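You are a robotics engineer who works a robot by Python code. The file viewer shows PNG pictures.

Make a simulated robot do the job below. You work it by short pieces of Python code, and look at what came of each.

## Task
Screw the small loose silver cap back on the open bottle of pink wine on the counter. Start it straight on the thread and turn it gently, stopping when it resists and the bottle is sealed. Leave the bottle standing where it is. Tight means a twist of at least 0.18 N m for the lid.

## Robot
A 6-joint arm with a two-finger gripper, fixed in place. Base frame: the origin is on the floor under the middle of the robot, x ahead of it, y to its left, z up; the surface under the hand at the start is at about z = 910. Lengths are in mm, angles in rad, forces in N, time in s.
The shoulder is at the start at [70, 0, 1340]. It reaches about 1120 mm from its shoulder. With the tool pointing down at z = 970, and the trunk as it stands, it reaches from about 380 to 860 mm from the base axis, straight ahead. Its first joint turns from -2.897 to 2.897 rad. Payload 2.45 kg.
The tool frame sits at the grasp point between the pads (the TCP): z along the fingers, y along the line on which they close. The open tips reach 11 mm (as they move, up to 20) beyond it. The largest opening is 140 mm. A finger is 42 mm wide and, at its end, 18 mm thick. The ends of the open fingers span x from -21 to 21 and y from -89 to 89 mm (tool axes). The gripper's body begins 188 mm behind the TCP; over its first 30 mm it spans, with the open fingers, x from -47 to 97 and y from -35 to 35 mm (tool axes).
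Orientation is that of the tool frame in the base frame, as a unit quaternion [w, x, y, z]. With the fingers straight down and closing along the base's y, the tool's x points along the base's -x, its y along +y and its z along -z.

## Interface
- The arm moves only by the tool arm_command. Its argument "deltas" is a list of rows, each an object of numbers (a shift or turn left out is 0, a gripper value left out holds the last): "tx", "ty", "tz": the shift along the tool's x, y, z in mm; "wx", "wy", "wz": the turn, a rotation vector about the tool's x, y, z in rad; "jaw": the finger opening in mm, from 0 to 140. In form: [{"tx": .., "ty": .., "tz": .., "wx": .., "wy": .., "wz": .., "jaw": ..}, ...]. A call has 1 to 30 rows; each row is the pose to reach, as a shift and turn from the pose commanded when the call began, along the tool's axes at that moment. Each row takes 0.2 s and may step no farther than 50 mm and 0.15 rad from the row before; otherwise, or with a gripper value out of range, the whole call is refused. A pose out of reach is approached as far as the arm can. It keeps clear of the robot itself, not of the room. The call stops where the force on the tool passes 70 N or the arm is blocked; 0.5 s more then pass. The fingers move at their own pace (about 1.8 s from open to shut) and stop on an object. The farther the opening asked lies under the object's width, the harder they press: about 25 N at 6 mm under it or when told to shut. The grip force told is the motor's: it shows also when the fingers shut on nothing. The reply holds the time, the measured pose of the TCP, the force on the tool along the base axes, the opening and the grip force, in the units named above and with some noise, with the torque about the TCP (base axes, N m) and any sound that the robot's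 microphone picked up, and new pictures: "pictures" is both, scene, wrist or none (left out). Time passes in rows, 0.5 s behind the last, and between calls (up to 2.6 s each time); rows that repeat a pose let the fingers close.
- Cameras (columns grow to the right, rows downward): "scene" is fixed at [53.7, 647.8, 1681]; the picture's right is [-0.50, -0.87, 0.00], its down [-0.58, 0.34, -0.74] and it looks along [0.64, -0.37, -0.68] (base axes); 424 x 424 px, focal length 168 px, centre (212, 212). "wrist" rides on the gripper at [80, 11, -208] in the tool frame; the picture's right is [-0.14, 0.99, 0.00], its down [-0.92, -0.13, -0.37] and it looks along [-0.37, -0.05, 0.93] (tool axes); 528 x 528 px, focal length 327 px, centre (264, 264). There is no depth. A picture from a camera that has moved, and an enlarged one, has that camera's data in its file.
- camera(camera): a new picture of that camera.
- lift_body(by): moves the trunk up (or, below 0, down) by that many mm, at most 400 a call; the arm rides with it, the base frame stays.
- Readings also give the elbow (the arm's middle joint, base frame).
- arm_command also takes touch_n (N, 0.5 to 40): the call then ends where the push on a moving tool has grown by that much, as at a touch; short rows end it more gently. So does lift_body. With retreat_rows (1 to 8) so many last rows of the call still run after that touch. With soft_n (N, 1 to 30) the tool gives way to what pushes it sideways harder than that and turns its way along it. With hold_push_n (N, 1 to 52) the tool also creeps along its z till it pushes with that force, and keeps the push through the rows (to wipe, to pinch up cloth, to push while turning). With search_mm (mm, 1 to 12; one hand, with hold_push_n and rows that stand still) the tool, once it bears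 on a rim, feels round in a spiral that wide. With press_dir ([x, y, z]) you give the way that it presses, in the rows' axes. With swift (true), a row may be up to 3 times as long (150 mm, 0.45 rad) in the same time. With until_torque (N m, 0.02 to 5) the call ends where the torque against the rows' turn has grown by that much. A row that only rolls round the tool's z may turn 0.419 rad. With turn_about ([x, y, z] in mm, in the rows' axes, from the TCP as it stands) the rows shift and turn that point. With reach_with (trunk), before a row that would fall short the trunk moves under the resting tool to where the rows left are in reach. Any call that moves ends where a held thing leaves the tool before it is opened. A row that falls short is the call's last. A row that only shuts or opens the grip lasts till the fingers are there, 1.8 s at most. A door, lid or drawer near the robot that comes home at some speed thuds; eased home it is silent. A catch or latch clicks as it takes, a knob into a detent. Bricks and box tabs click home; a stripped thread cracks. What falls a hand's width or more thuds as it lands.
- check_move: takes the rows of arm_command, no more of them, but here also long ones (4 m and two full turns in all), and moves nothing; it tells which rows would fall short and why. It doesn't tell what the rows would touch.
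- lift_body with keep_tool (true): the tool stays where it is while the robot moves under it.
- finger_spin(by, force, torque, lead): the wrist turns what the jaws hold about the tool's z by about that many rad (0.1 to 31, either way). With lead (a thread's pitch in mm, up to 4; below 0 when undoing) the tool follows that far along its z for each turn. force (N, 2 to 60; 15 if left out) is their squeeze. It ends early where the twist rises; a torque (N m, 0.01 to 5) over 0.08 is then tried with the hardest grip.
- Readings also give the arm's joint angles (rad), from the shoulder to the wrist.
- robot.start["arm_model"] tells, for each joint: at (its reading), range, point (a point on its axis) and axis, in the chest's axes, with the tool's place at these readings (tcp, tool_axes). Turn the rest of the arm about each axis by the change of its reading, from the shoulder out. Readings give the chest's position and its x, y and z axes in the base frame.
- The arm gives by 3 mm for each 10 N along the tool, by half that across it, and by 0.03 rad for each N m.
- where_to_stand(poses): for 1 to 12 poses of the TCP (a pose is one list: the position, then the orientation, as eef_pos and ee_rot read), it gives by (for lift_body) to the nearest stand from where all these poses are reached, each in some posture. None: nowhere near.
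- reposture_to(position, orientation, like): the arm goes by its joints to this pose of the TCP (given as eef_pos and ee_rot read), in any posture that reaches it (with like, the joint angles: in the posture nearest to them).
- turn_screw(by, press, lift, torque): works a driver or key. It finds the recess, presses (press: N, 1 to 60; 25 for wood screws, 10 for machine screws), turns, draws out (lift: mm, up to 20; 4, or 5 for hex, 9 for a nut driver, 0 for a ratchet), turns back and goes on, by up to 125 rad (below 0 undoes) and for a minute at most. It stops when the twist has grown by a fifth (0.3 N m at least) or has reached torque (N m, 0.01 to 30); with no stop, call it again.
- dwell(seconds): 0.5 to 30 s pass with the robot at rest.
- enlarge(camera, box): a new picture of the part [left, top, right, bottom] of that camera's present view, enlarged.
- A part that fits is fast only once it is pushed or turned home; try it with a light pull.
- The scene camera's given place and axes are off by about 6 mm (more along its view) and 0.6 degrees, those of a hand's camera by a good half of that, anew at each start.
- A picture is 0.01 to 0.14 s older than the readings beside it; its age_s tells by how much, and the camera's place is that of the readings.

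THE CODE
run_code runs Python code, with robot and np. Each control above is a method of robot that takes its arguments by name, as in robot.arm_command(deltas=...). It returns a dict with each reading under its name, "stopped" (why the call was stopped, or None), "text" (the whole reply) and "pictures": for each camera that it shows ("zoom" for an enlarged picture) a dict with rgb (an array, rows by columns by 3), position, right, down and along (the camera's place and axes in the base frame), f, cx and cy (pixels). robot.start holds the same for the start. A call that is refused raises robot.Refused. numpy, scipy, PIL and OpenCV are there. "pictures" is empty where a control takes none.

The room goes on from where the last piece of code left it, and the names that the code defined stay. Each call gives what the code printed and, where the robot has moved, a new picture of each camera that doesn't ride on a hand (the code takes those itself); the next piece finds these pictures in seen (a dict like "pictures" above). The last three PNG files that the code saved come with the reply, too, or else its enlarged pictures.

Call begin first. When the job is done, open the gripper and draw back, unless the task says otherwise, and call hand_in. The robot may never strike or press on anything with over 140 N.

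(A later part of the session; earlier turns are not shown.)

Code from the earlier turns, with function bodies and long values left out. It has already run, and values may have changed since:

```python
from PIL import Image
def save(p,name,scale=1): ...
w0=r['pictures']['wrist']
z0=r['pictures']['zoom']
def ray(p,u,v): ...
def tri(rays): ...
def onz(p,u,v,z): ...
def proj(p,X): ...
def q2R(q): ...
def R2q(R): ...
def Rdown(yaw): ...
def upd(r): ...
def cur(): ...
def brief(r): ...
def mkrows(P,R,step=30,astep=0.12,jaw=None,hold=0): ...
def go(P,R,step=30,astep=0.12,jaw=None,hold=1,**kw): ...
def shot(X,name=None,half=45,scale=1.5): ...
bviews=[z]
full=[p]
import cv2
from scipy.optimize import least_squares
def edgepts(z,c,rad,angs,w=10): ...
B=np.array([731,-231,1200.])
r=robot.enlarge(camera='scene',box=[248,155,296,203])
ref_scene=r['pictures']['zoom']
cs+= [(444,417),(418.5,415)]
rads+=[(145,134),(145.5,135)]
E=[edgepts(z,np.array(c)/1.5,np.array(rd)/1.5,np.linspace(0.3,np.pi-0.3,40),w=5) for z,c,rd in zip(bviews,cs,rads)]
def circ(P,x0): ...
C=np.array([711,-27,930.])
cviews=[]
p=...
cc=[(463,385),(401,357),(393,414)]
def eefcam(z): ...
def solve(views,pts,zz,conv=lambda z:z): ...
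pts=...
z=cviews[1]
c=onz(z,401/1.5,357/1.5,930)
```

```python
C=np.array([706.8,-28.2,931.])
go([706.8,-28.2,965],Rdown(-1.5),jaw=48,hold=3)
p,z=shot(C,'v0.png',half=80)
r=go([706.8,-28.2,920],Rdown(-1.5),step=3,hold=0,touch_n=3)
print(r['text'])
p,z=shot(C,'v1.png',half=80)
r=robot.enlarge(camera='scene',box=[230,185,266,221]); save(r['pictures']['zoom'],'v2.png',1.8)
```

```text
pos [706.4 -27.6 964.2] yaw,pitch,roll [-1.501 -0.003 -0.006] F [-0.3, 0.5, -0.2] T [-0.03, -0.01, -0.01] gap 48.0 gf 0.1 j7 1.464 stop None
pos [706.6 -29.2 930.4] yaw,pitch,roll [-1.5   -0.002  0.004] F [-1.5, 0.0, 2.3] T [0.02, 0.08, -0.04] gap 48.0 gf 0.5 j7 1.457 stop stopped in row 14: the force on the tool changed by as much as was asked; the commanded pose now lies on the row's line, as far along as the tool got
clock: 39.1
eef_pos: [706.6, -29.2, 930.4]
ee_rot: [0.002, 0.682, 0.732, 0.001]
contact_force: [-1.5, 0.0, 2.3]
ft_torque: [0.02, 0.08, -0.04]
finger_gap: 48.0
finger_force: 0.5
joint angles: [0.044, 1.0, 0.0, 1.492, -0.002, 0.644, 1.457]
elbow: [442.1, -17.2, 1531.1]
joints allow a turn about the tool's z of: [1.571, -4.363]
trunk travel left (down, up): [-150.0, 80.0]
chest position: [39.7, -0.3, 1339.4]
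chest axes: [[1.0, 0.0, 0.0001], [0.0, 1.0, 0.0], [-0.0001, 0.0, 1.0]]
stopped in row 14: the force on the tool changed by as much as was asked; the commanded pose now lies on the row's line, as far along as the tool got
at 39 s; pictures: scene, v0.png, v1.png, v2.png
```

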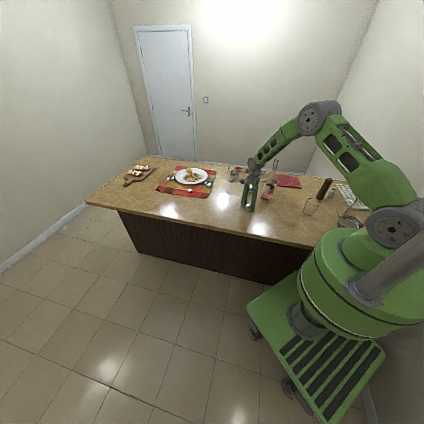

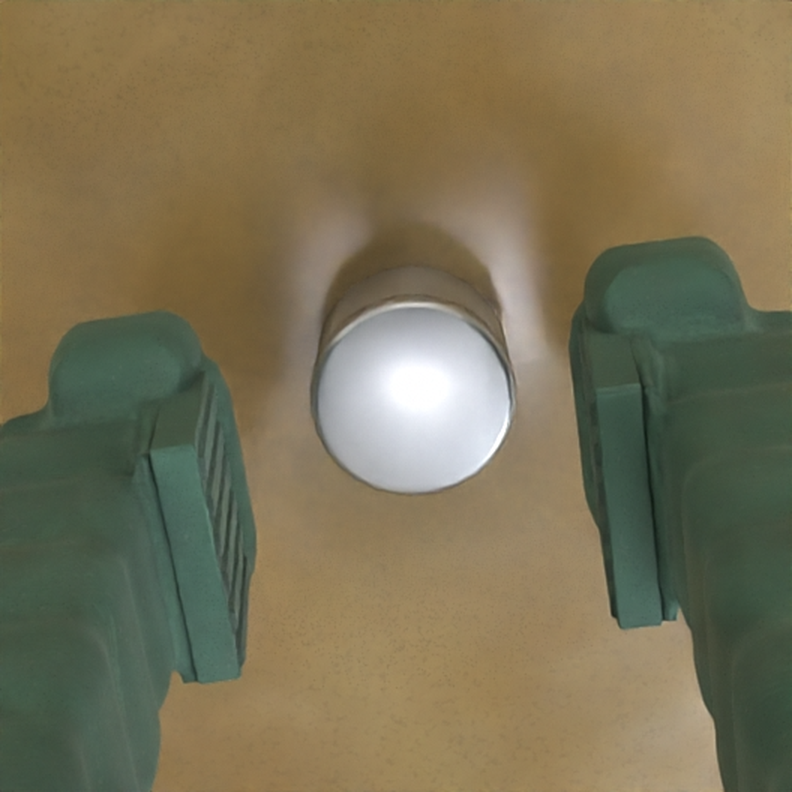

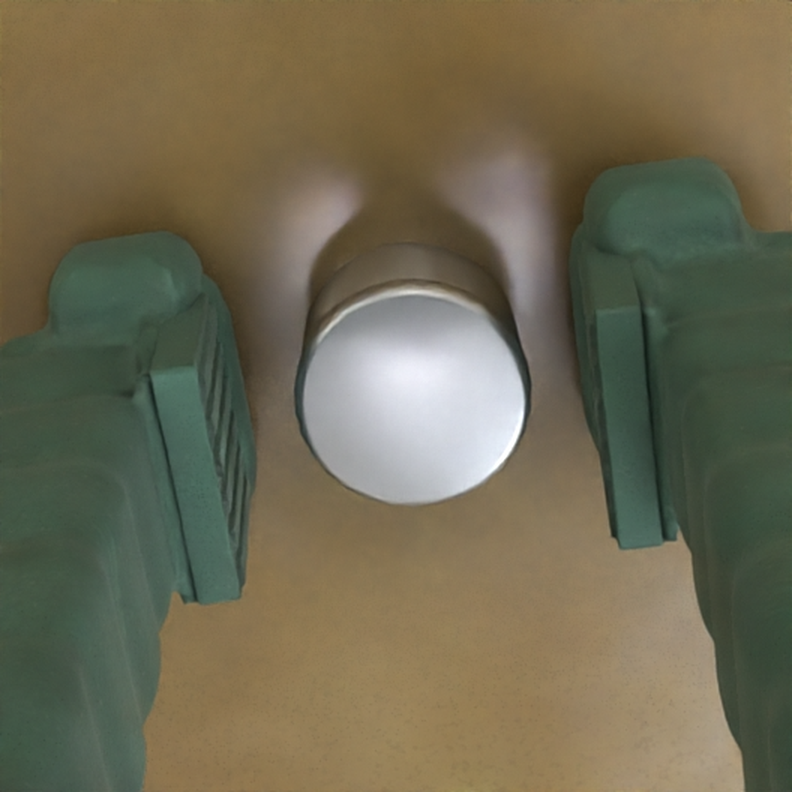

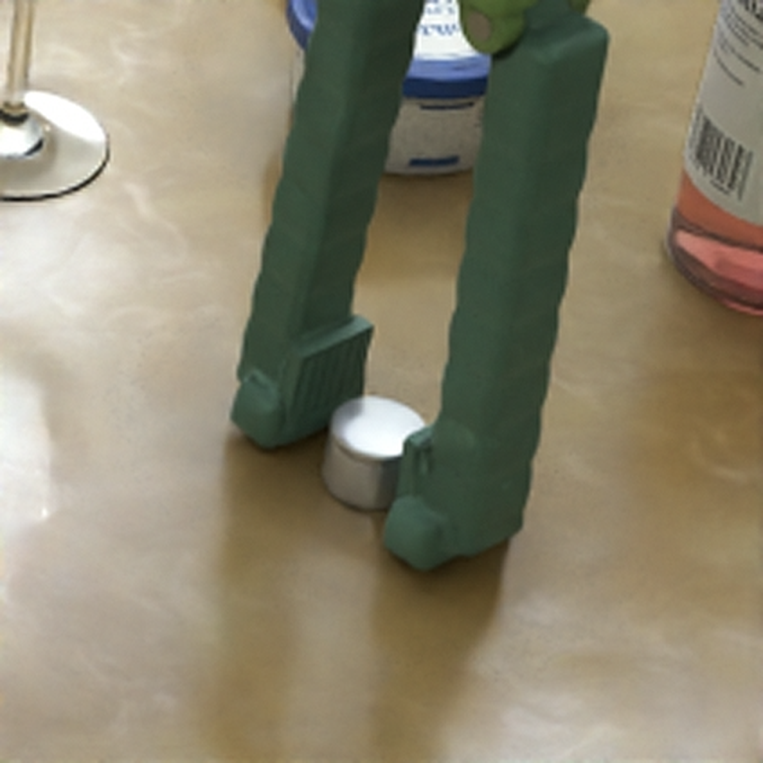

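```python
def rows(rs,**kw):
    r=upd(robot.arm_command(deltas=rs,**kw)); brief(r); return r
def still(n=3,**d): return [dict(d) for _ in range(n)]
rows(still(3,tz=-2.5))
rows(still(1,jaw=28)+still(3,jaw=28))
p,z=shot(C,'v0.png',half=60); g1=z
rows(still(4,jaw=48))
rows([dict(wz=-1.5*i/12) for i in range(1,13)]+still(3,wz=-1.5))
p,z=shot(C,'v1.png',half=60)
```

```text
pos [707.3 -29.4 932. ] yaw,pitch,roll [-1.499 -0.003  0.006] F [0.8, 0.2, -0.4] T [-0.04, -0.01, -0.01] gap 48.0 gf 0.1 j7 1.457 stop None
pos [707.3 -29.4 932. ] yaw,pitch,roll [-1.499 -0.003  0.006] F [-0.4, 0.4, -0.3] T [-0.02, 0.0, 0.02] gap 32.6 gf 14.4 j7 1.457 stop None
pos [707.3 -29.4 932. ] yaw,pitch,roll [-1.499 -0.003  0.006] F [-0.1, -0.6, -0.1] T [-0.02, 0.02, 0.03] gap 47.8 gf 0.0 j7 1.457 stop None
pos [707.2 -29.2 931.6] yaw,pitch,roll [ 0.    -0.006  0.   ] F [0.3, 0.3, -1.0] T [-0.04, 0.0, 0.02] gap 47.8 gf 0.0 j7 -0.049 stop None
at 46 s; pictures: scene, v0.png, v1.png
```

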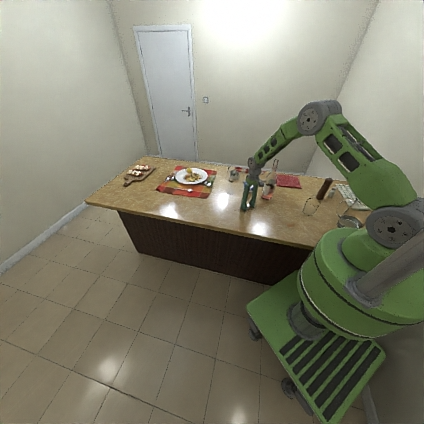

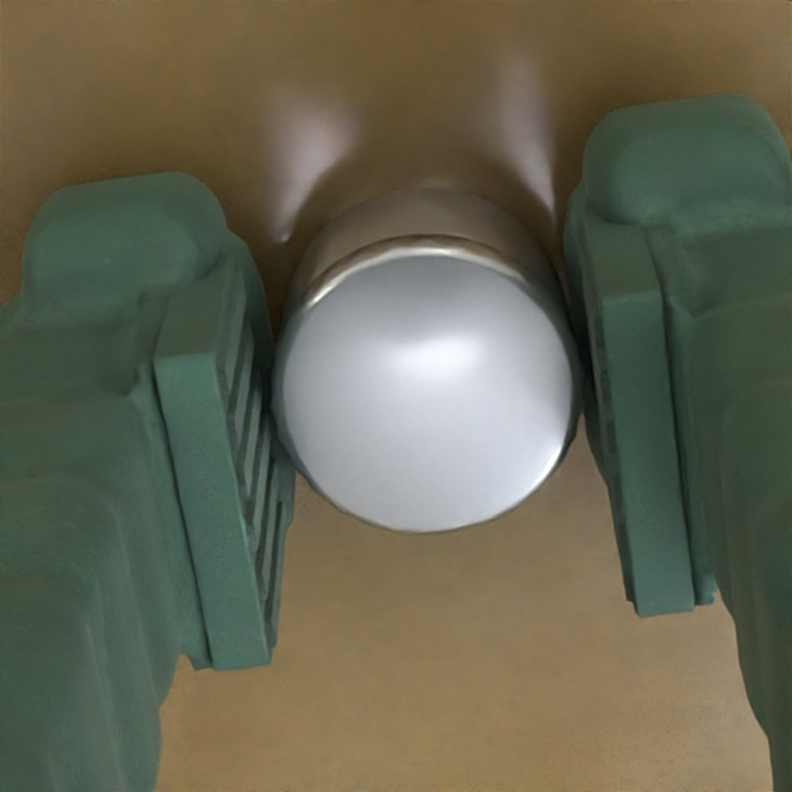

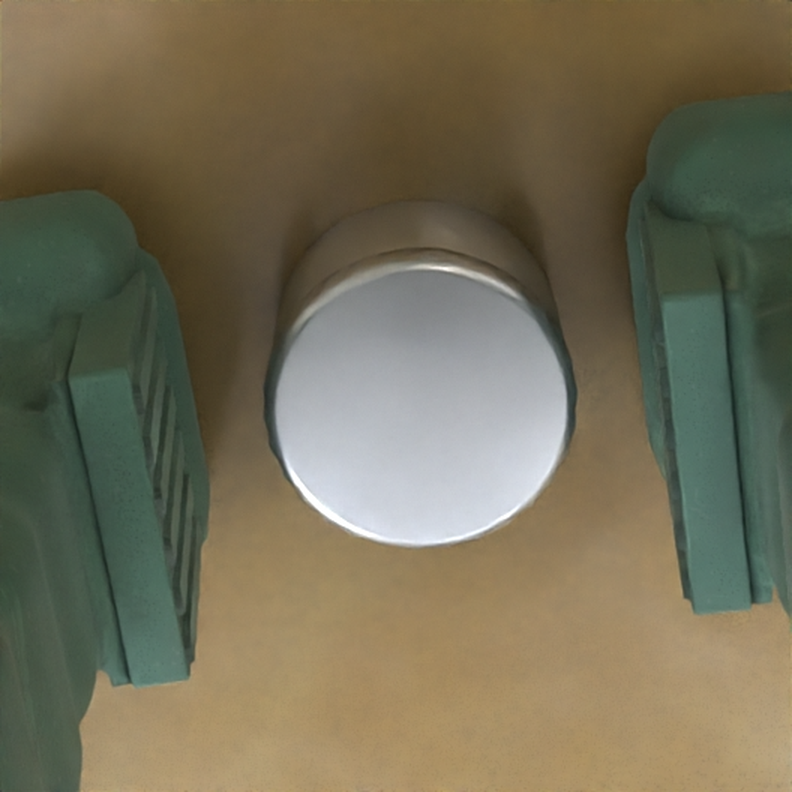

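```python
rows(still(4,jaw=26))
grasp_pose=cur()
p,z=shot(C,'v0.png',half=60); g2=z
rows([dict(tz=-5*i) for i in range(1,9)]+still(3,tz=-40))
p,z=shot(cur()[0],'v1.png',half=60); g3=z
r=robot.enlarge(camera='scene',box=[232,185,262,215]); save(r['pictures']['zoom'],'v2.png',1.8)
```

```text
pos [707.2 -29.2 931.6] yaw,pitch,roll [ 0.    -0.006  0.   ] F [-0.1, -0.1, 0.6] T [0.01, -0.01, 0.04] gap 32.7 gf 24.3 j7 -0.049 stop None
pos [707.  -28.6 972.7] yaw,pitch,roll [ 0.    -0.006  0.   ] F [-0.1, 0.9, -0.9] T [-0.02, -0.02, -0.01] gap 32.7 gf 24.5 j7 -0.049 stop None
at 50 s; pictures: scene, v0.png, v1.png, v2.png
```

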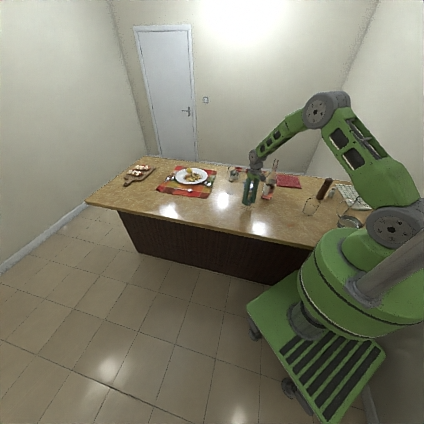

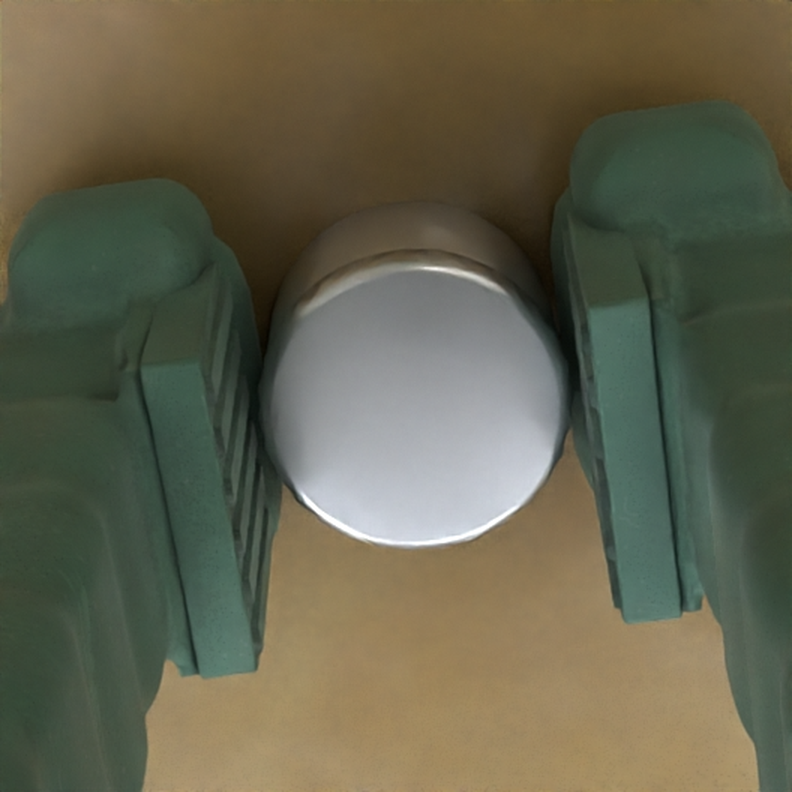

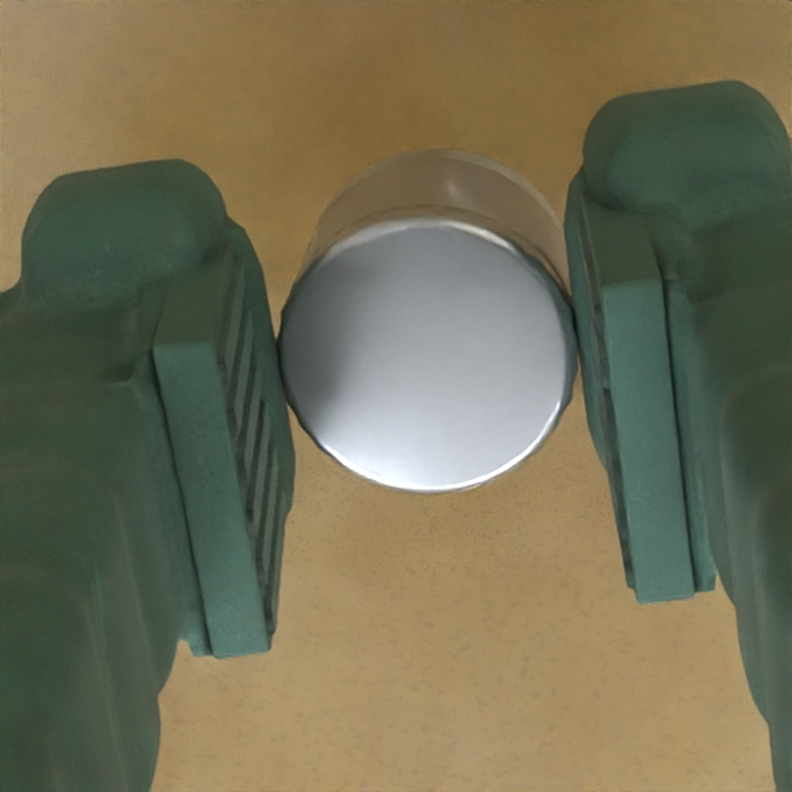

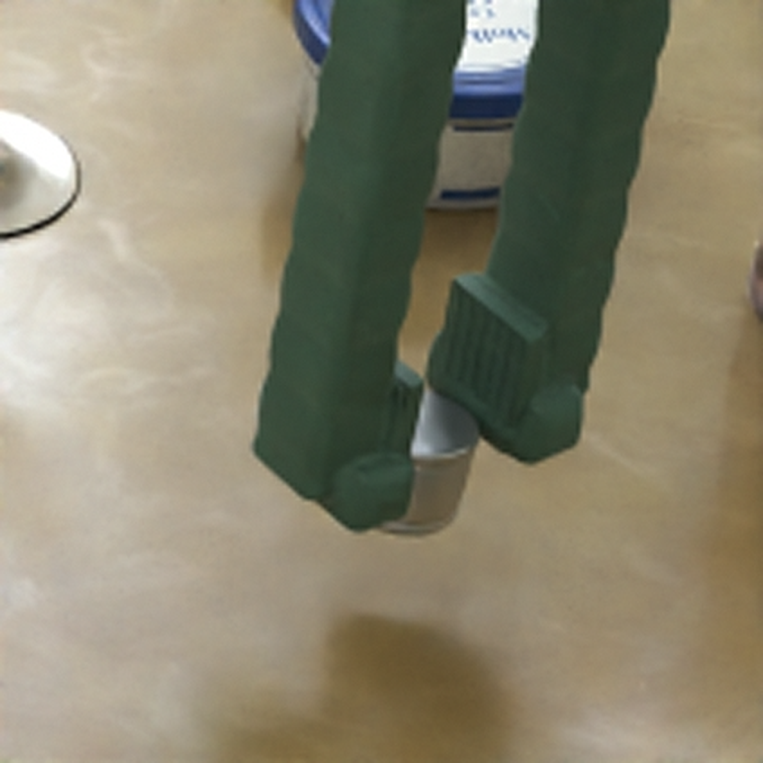

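```python
def wz(box,name=None,scale=1.5):
    z=robot.enlarge(camera='wrist',box=box)['pictures']['zoom']; z['pose']=cur()
    if name: save(z,name,scale)
    return z
print(g2['cx'],g2['cy'],g3['cx'],g3['cy'],g2['f'])
box=[204,204,324,324]
h1=wz(box,'v0.png')
r=upd(robot.dwell(seconds=2)); brief(r)
h2=wz(box,'v1.png')
p=robot.camera(camera='wrist')['pictures']['wrist']; save(p,'v2.png',1.5)
```

```text
259.6 281.6 268.4 268.4 1438.7
pos [707.1 -28.6 972.6] yaw,pitch,roll [ 0.    -0.006  0.   ] F [-0.3, -0.3, 0.2] T [0.01, 0.01, 0.0] gap 32.7 gf 24.5 j7 -0.049 stop None
at 52 s; pictures: scene, v0.png, v1.png, v2.png
```

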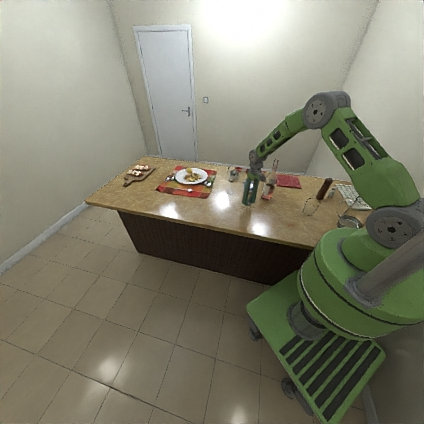

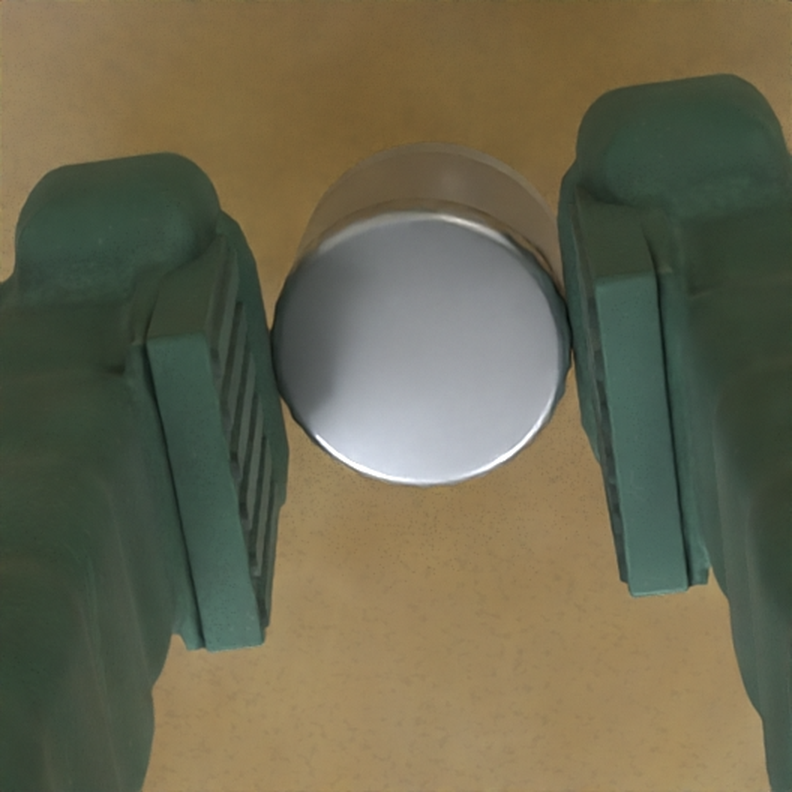

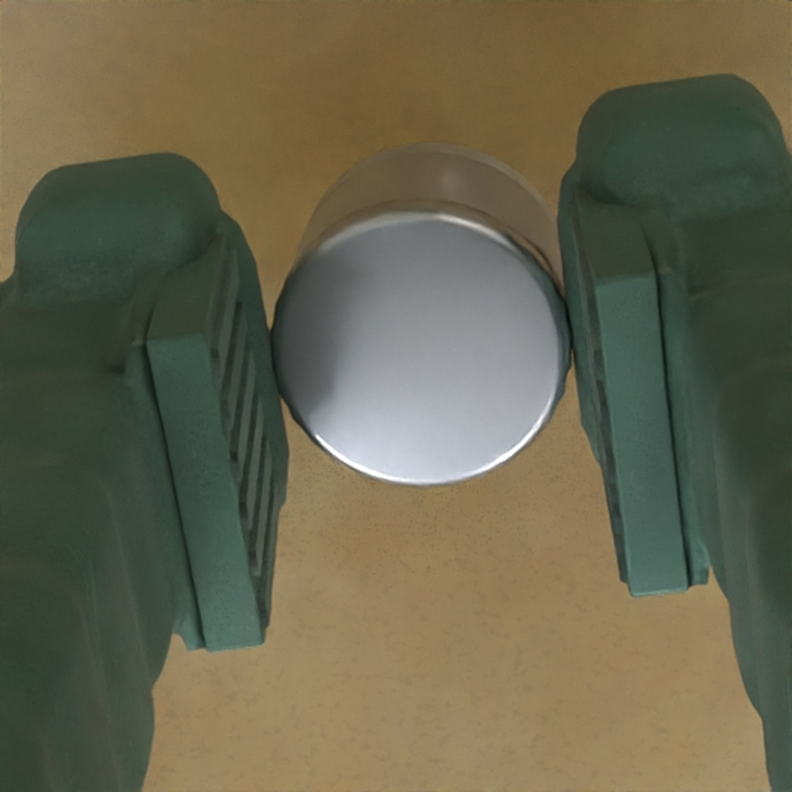

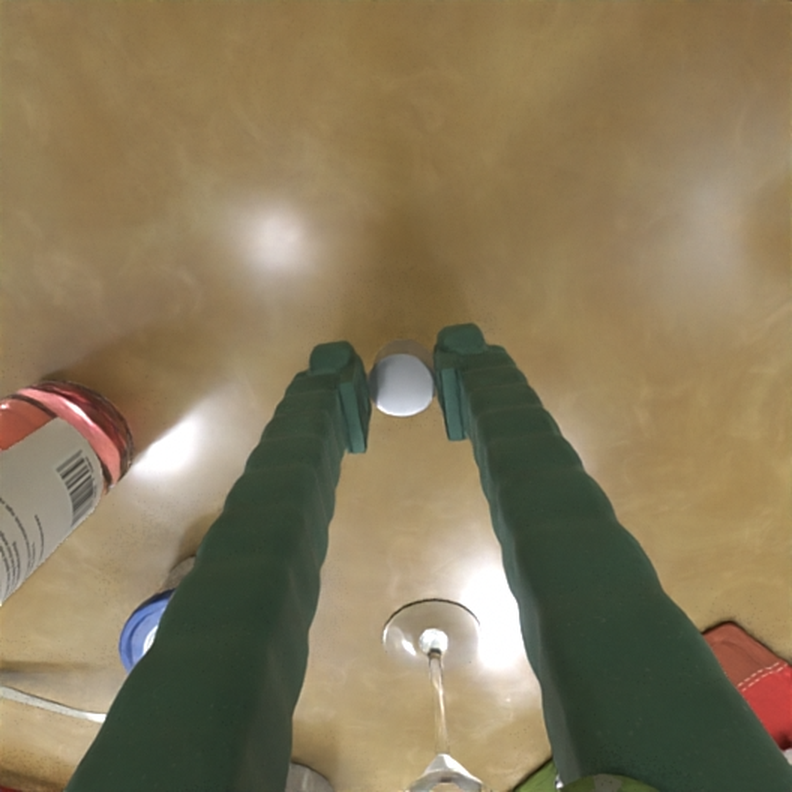

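```python
go([707,-28.6,975],Rdown(-0.8),hold=3)
def sz(X,half=14,name=None,scale=1.8):
    u,v=proj(robot.start['pictures']['scene'],X)
    l=int(round(u-half));t=int(round(v-half))
    z=robot.enlarge(camera='scene',box=[l,t,l+2*half,t+2*half])['pictures']['zoom']; z['pose']=cur()
    if name: save(z,name,scale)
    return z
s=sz(cur()[0],12,'v0.png')
h=wz(box,'v1.png')
```

```text
pos [708.3 -27.3 975.1] yaw,pitch,roll [-0.799  0.001  0.002] F [0.2, -0.3, 0.5] T [-0.02, 0.0, -0.01] gap 32.7 gf 24.0 j7 0.75 stop None
at 55 s; pictures: scene, v0.png, v1.png
```

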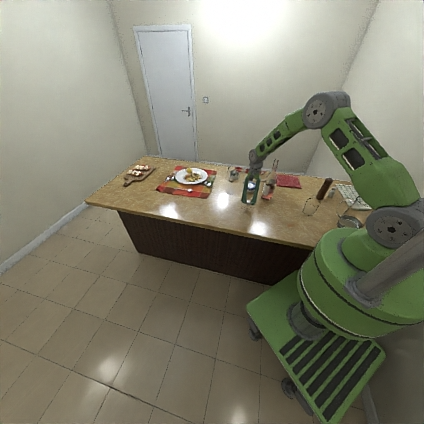

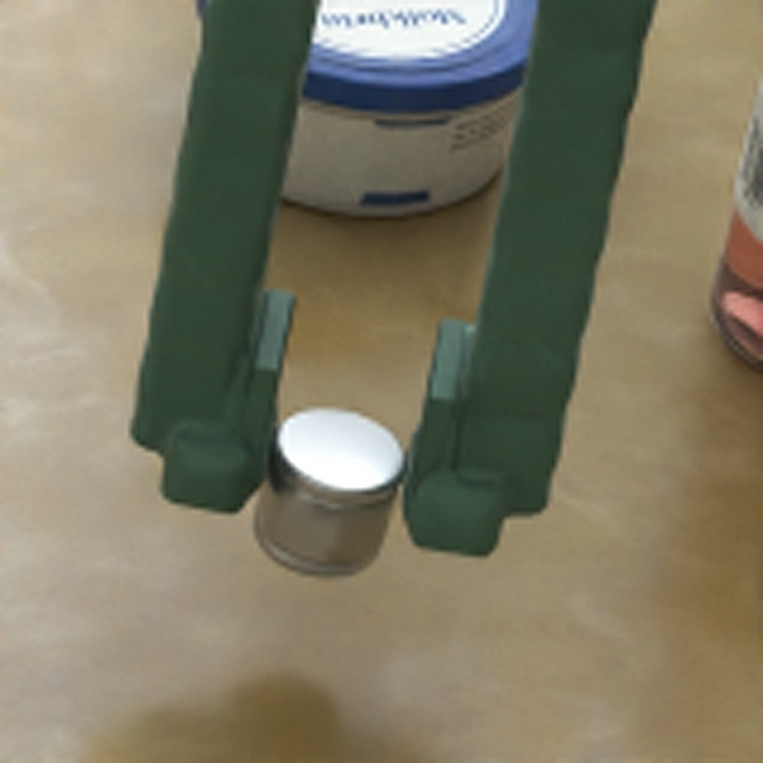

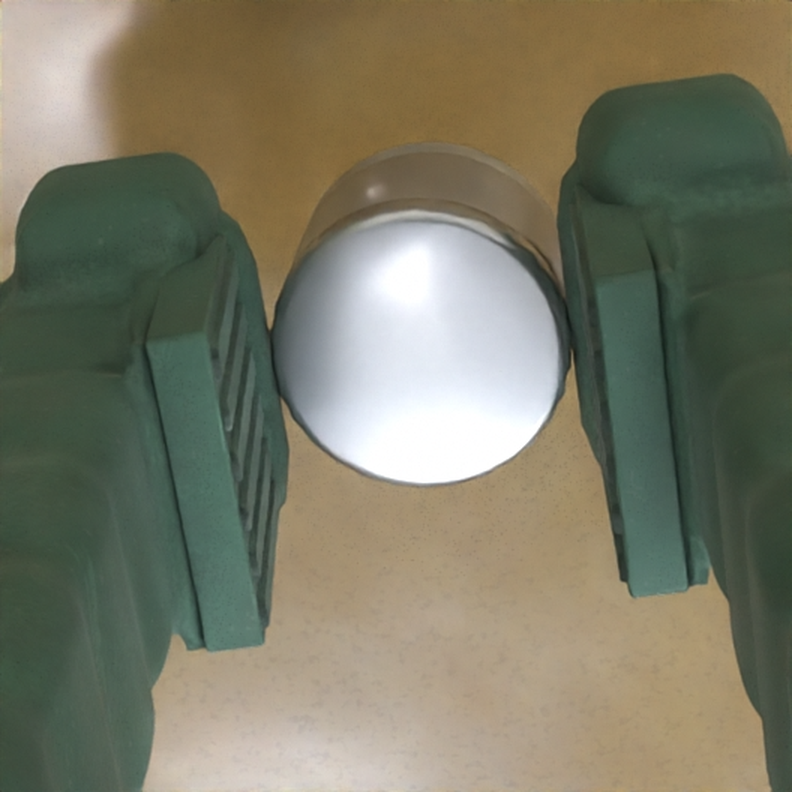

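```python
go([707,-28.6,955],Rdown(-0.8),hold=2)
r=go([707,-28.6,931.5],Rdown(-0.8),step=1.5,hold=0,touch_n=2.5)
print(r['text'])
s=sz(cur()[0],12,'v0.png')
h=wz(box,'v1.png')
```

```text
pos [705.8 -28.7 954.4] yaw,pitch,roll [-0.799  0.    -0.004] F [-0.8, 0.4, 0.1] T [-0.02, -0.03, -0.05] gap 32.7 gf 24.6 j7 0.763 stop None
pos [706.6 -30.  943.2] yaw,pitch,roll [-0.799 -0.002 -0.006] F [-0.4, -0.8, -0.5] T [-0.01, 0.02, -0.01] gap 32.7 gf 23.8 j7 0.761 stop stopped in row 10: the force on the tool changed by as much as was asked; the commanded pose now lies on the row's line, as far along as the tool got
clock: 57.9
eef_pos: [706.6, -30.0, 943.2]
ee_rot: [0.0, 0.389, 0.921, -0.003]
contact_force: [-0.4, -0.8, -0.5]
ft_torque: [-0.01, 0.02, -0.01]
finger_gap: 32.7
finger_force: 23.8
joint angles: [0.044, 0.981, 0.0, 1.489, -0.009, 0.675, 0.761]
elbow: [437.7, -12.9, 1536.8]
joints allow a turn about the tool's z of: [2.269, -3.665]
trunk travel left (down, up): [-150.0, 80.0]
chest position: [39.8, -0.3, 1339.4]
chest axes: [[1.0, 0.0, 0.0], [0.0, 1.0, 0.0], [0.0, 0.0, 1.0]]
stopped in row 10: the force on the tool changed by as much as was asked; the commanded pose now lies on the row's line, as far along as the tool got
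at 58 s; pictures: scene, v0.png, v1.png
```

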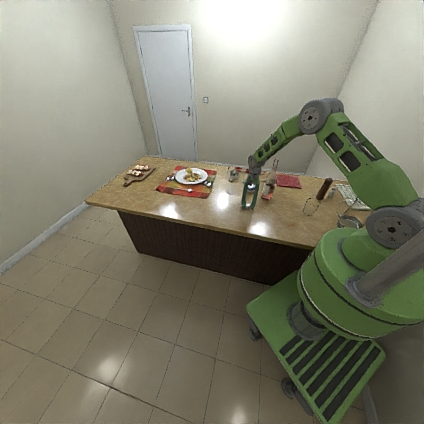

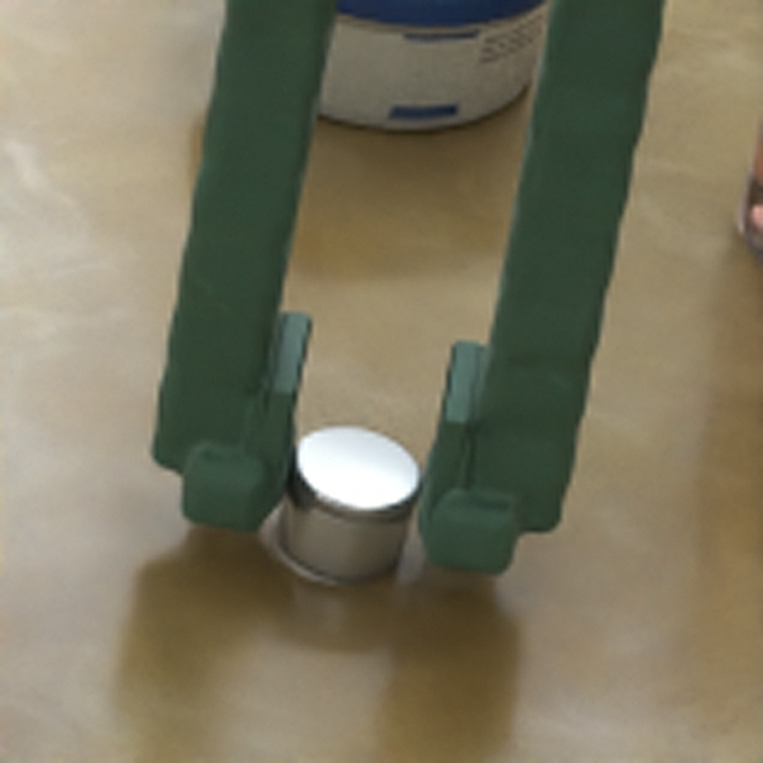

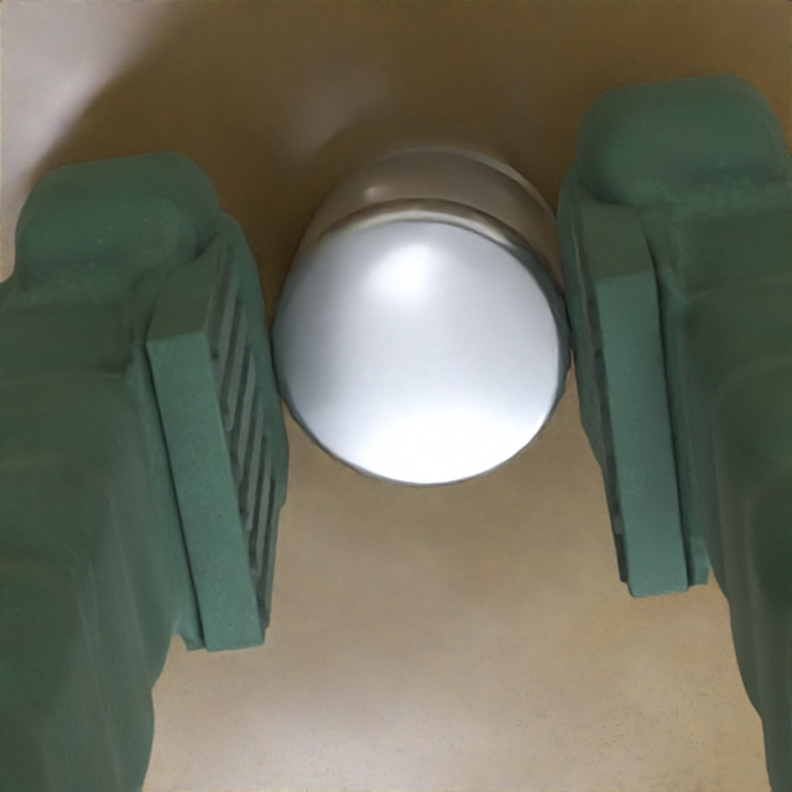

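```python
rows(still(3,tz=0.7))
rows(still(4,jaw=46))
h=wz(box,'v0.png')
go([707,-28.8,932.3],Rdown(-0.8),step=3,hold=3)
h=wz(box,'v1.png')
rows(still(4,jaw=26))
h=wz(box,'v2.png'); hs=[h]
```

```text
pos [706.8 -30.4 942.2] yaw,pitch,roll [-0.799 -0.002 -0.004] F [-0.2, -0.1, 0.1] T [0.0, 0.03, 0.03] gap 32.7 gf 24.4 j7 0.761 stop None
pos [706.7 -30.3 942.2] yaw,pitch,roll [-0.799  0.     0.   ] F [0.2, -0.2, 0.4] T [0.02, -0.01, -0.01] gap 45.7 gf 0.1 j7 0.752 stop None
pos [706.4 -28.  932.7] yaw,pitch,roll [-0.799  0.     0.   ] F [-0.1, -0.3, 0.7] T [0.0, 0.02, 0.05] gap 45.7 gf 0.1 j7 0.754 stop None
pos [706.3 -28.1 932.7] yaw,pitch,roll [-0.799  0.     0.   ] F [-0.3, 0.0, -0.3] T [0.01, -0.01, 0.0] gap 32.8 gf 24.3 j7 0.754 stop None
at 63 s; pictures: scene, v0.png, v1.png, v2.png
```

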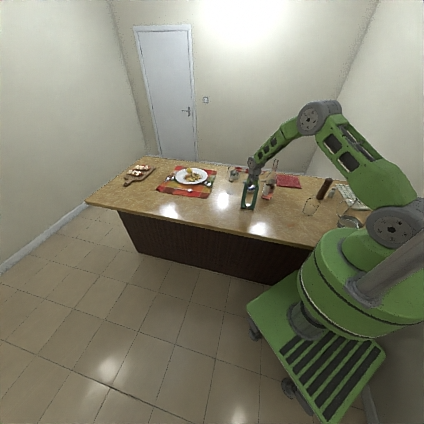

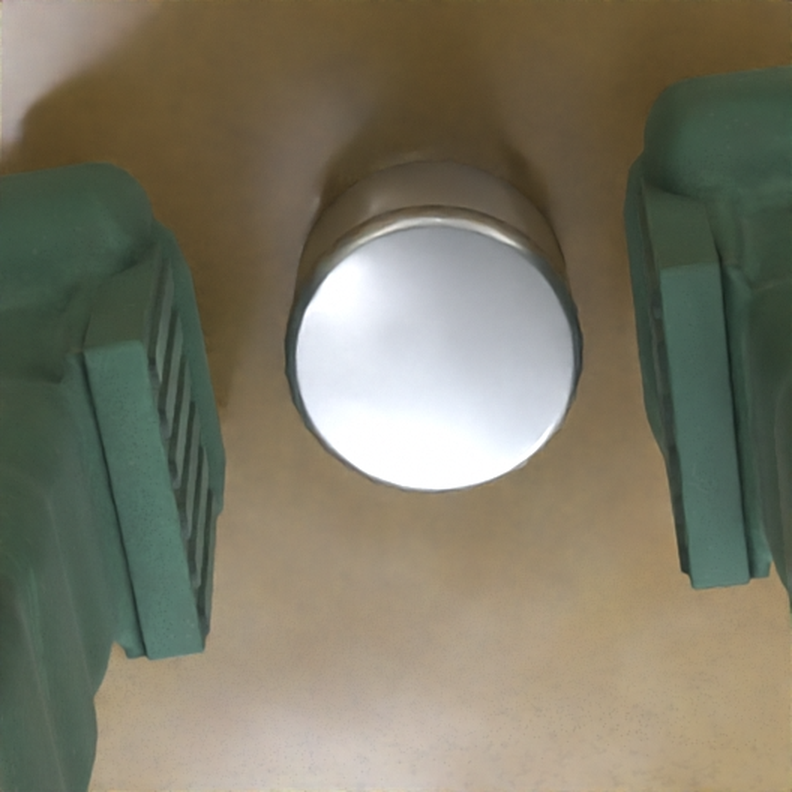

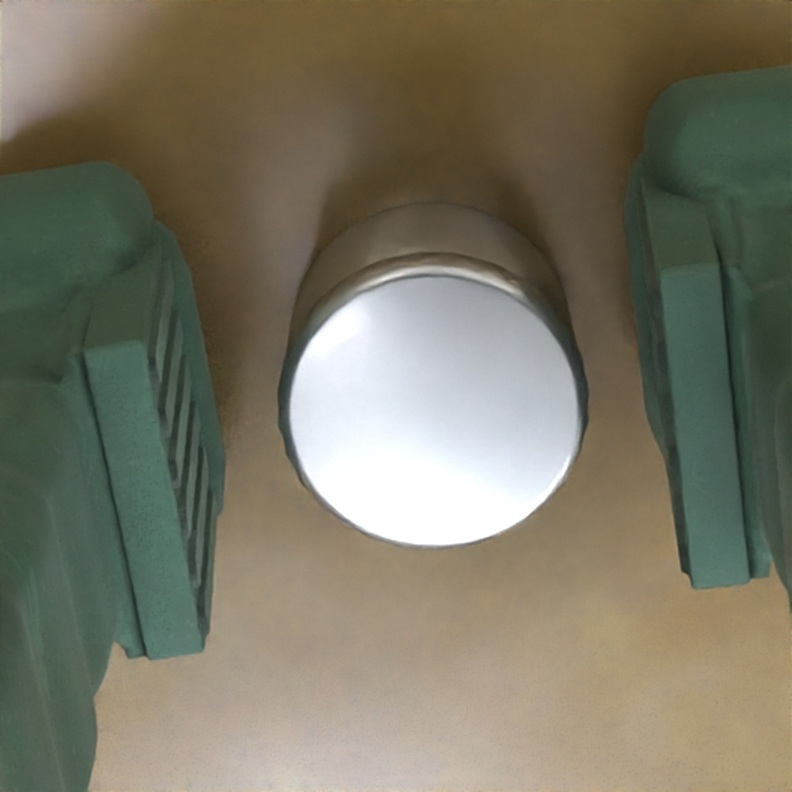

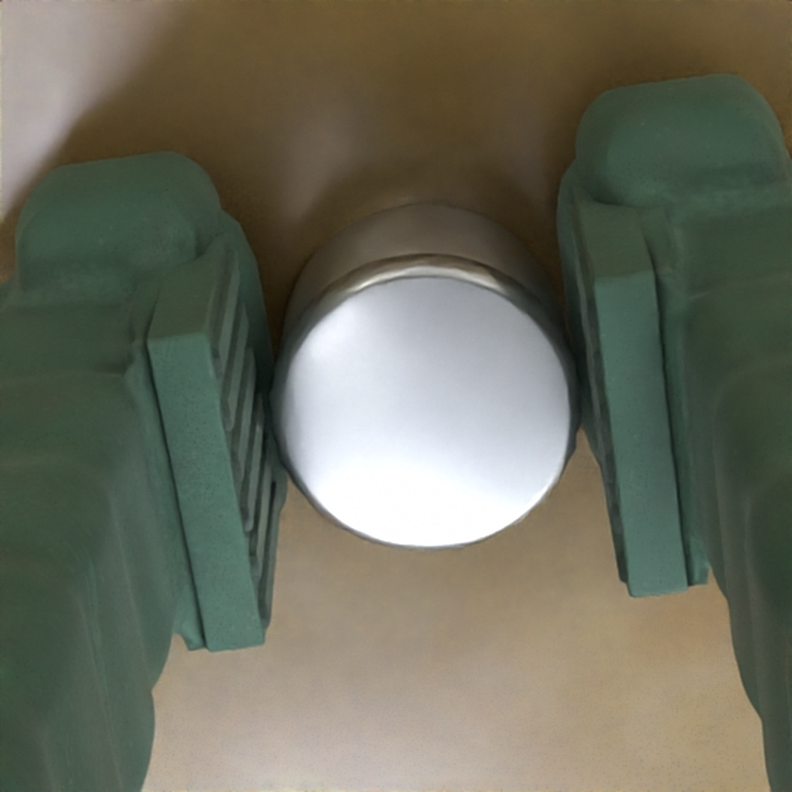

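```python
for i in range(5):
    r=rows(still(3,tz=-2.5)); print(r['mean force'])
    hs.append(wz(box))
def montage(zs,name,nc=3,size=400):
    ims=[cv2.resize(np.asarray(z['rgb']).astype(np.uint8),(size,size),interpolation=cv2.INTER_AREA) for z in zs]
    while len(ims)%nc: ims.append(np.zeros_like(ims[0]))
    Image.fromarray(np.vstack([np.hstack(ims[i:i+nc]) for i in range(0,len(ims),nc)])).save(name)
montage(hs,'m.png')
s=sz(cur()[0],12,'v0.png')
```

```text
pos [706.3 -28.5 935.3] yaw,pitch,roll [-0.799  0.     0.   ] F [0.5, -0.6, 0.1] T [-0.04, -0.04, 0.0] gap 32.8 gf 23.7 j7 0.754 stop None
[0.07, 0.63, -0.19]
pos [707.2 -28.8 936.8] yaw,pitch,roll [-0.799  0.     0.   ] F [-0.2, 0.0, 0.0] T [0.01, -0.04, 0.0] gap 32.8 gf 23.8 j7 0.754 stop None
[0.22, -0.16, -0.16]
pos [709.3 -27.  940.3] yaw,pitch,roll [-0.799  0.     0.   ] F [0.3, 0.5, -0.3] T [0.0, -0.02, 0.01] gap 32.8 gf 23.7 j7 0.754 stop None
[-0.36, 0.13, -0.15]
pos [707.2 -28.9 942.6] yaw,pitch,roll [-0.799  0.     0.   ] F [0.1, 1.0, -0.9] T [0.02, 0.02, -0.04] gap 32.8 gf 24.0 j7 0.754 stop None
[-0.04, -0.24, 0.15]
pos [707.4 -28.2 945.5] yaw,pitch,roll [-0.799  0.     0.   ] F [0.3, 0.5, 0.0] T [-0.03, -0.01, 0.02] gap 32.8 gf 23.8 j7 0.754 stop None
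[-0.13, 0.08, -0.27]
at 67 s; pictures: scene, m.png, v0.png
```

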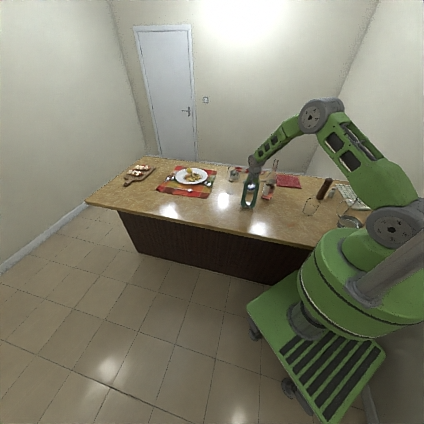

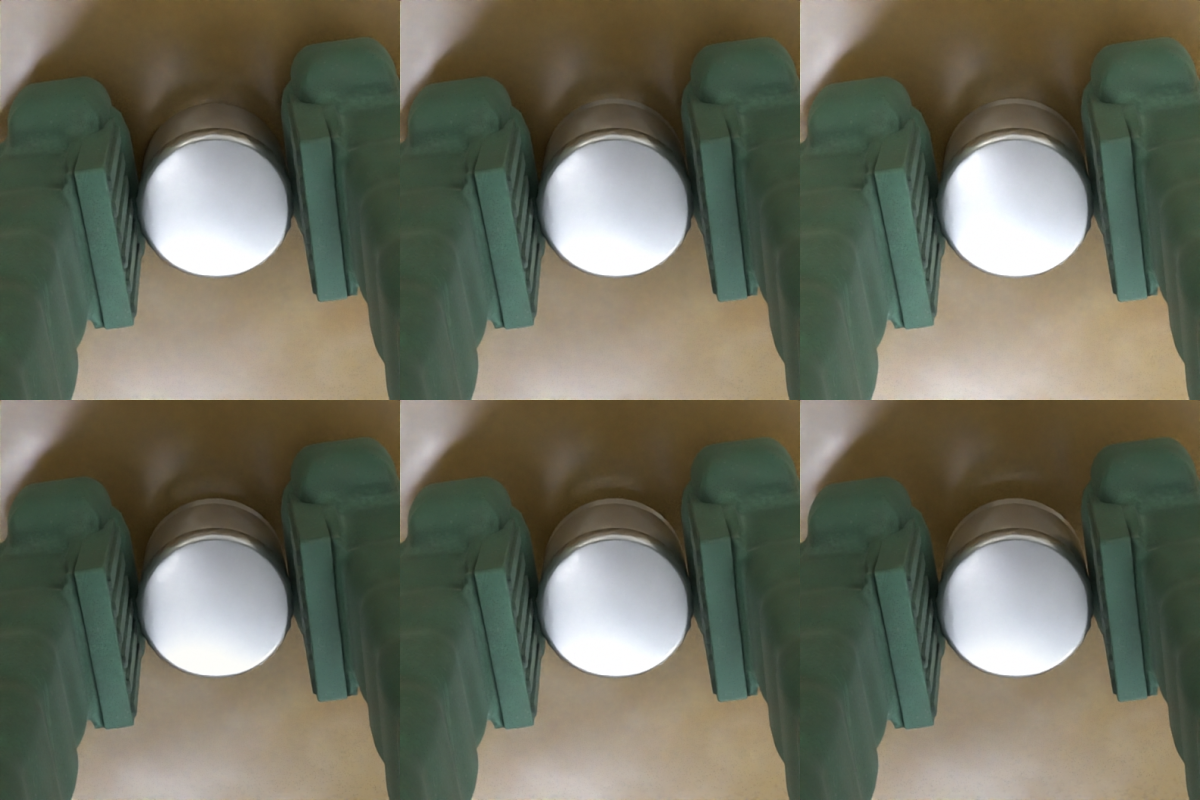

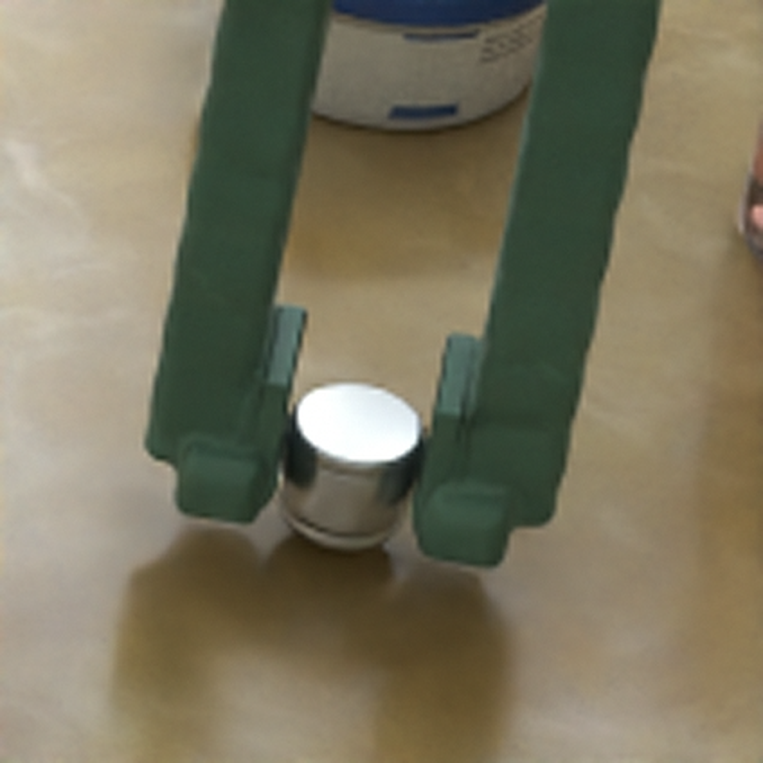

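```python
rows([dict(tz=-2.5*i) for i in range(1,13)]+still(1,tz=-30))
ha=wz(box)
go([707,-28,1120],Rdown(-0.8),step=10,hold=1)
hb=wz(box)
go([707,-28,1270],Rdown(-0.8),step=12,hold=2)
hc=wz(box)
montage([hs[-1],ha,hb,hc],'m.png',nc=2,size=500)
s=sz(cur()[0],14,'v0.png')
```

```text
pos [706.4 -27.9 974.7] yaw,pitch,roll [-0.799  0.     0.   ] F [0.8, -0.3, 0.0] T [0.0, 0.0, -0.03] gap 32.8 gf 24.3 j7 0.756 stop None
pos [ 707.4  -28.6 1120.3] yaw,pitch,roll [-0.799  0.     0.   ] F [-0.7, -0.2, 0.2] T [0.02, 0.01, 0.01] gap 32.8 gf 23.7 j7 0.754 stop None
pos [ 706.4  -27.4 1269.6] yaw,pitch,roll [-0.799  0.     0.   ] F [0.2, -0.7, -0.6] T [-0.02, 0.0, -0.01] gap 32.8 gf 24.0 j7 0.754 stop None
at 76 s; pictures: scene, m.png, v0.png
```

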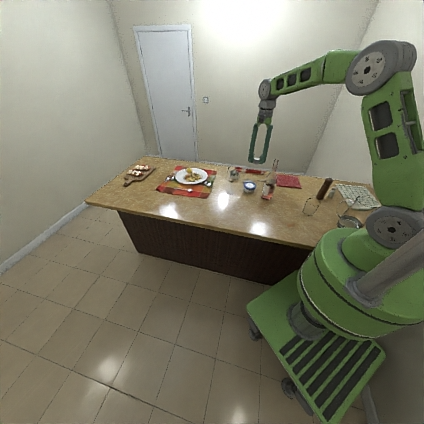

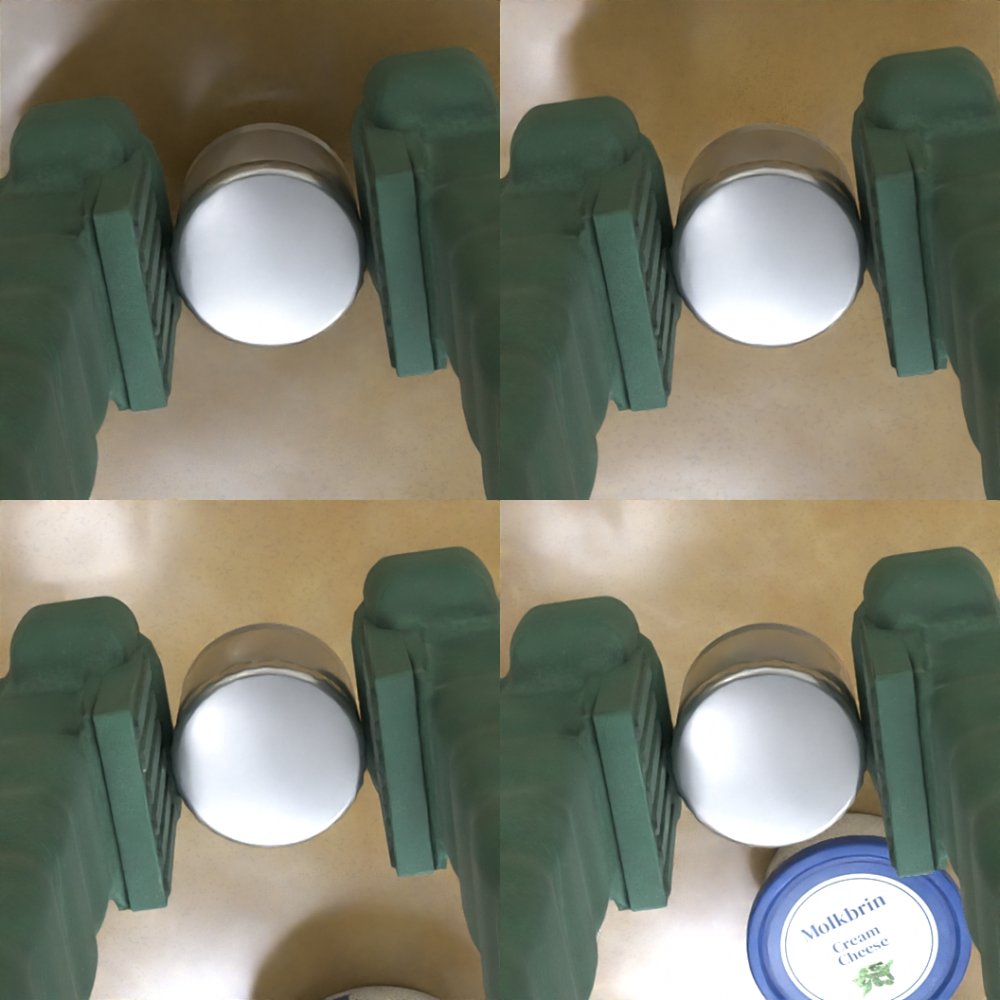

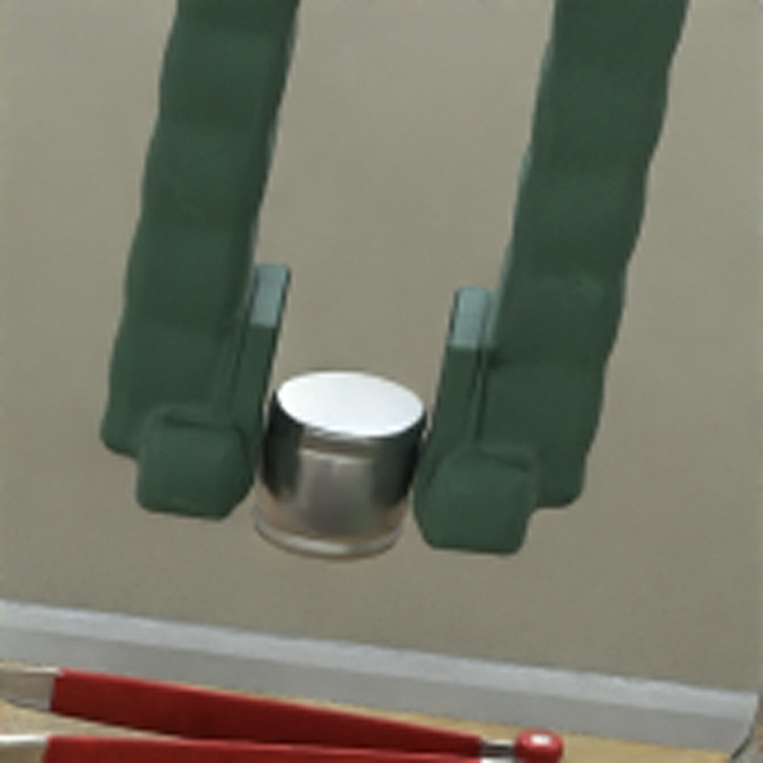

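```python
go([707,-28,1110],Rdown(-0.8),step=12,hold=0)
go([707,-28.5,950],Rdown(-0.8),step=10,hold=2)
r=go([707,-28.5,930],Rdown(-0.8),step=1.5,hold=0,touch_n=2.5)
rows(still(4,jaw=44))
h1=wz(box)
def capfit(z,c0=(420/1.5,385/1.5),r0=(155/1.5,146/1.5)):
    # far-half outline of the cap (bluish/dark cap against the tan counter)
    e=edgepts(z,np.array(c0),np.array(r0),np.linspace(0.45,np.pi-0.45,40),w=22)
    return e
rows(still(3,tx=-3.3))
h2=wz(box)
montage([h1,h2],'m.png',nc=2,size=792)
```

```text
pos [ 710.3  -29.5 1110.6] yaw,pitch,roll [-0.799  0.     0.   ] F [0.0, -0.7, -0.5] T [0.01, 0.04, -0.02] gap 32.8 gf 23.7 j7 0.752 stop None
pos [703.8 -26.8 950.6] yaw,pitch,roll [-0.799  0.     0.   ] F [-0.7, -0.3, 0.0] T [0.01, -0.02, 0.0] gap 32.8 gf 23.4 j7 0.756 stop None
pos [706.9 -28.5 931.4] yaw,pitch,roll [-0.799  0.     0.   ] F [-0.8, 0.2, 1.9] T [-0.01, 0.03, -0.02] gap 32.8 gf 23.5 j7 0.756 stop stopped in row 14: the force on the tool changed by as much as was asked; the commanded pose now lies on the row's line, as far along as the tool got
pos [707.  -28.5 931.5] yaw,pitch,roll [-0.807 -0.002 -0.004] F [0.0, 0.2, -0.4] T [0.03, 0.02, -0.01] gap 43.5 gf 0.1 j7 0.764 stop None
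pos [710.7 -30.1 931.5] yaw,pitch,roll [-0.807 -0.002 -0.004] F [-0.2, 0.3, 0.5] T [-0.02, -0.04, -0.01] gap 43.5 gf 0.0 j7 0.759 stop None
at 89 s; pictures: scene, m.png
```

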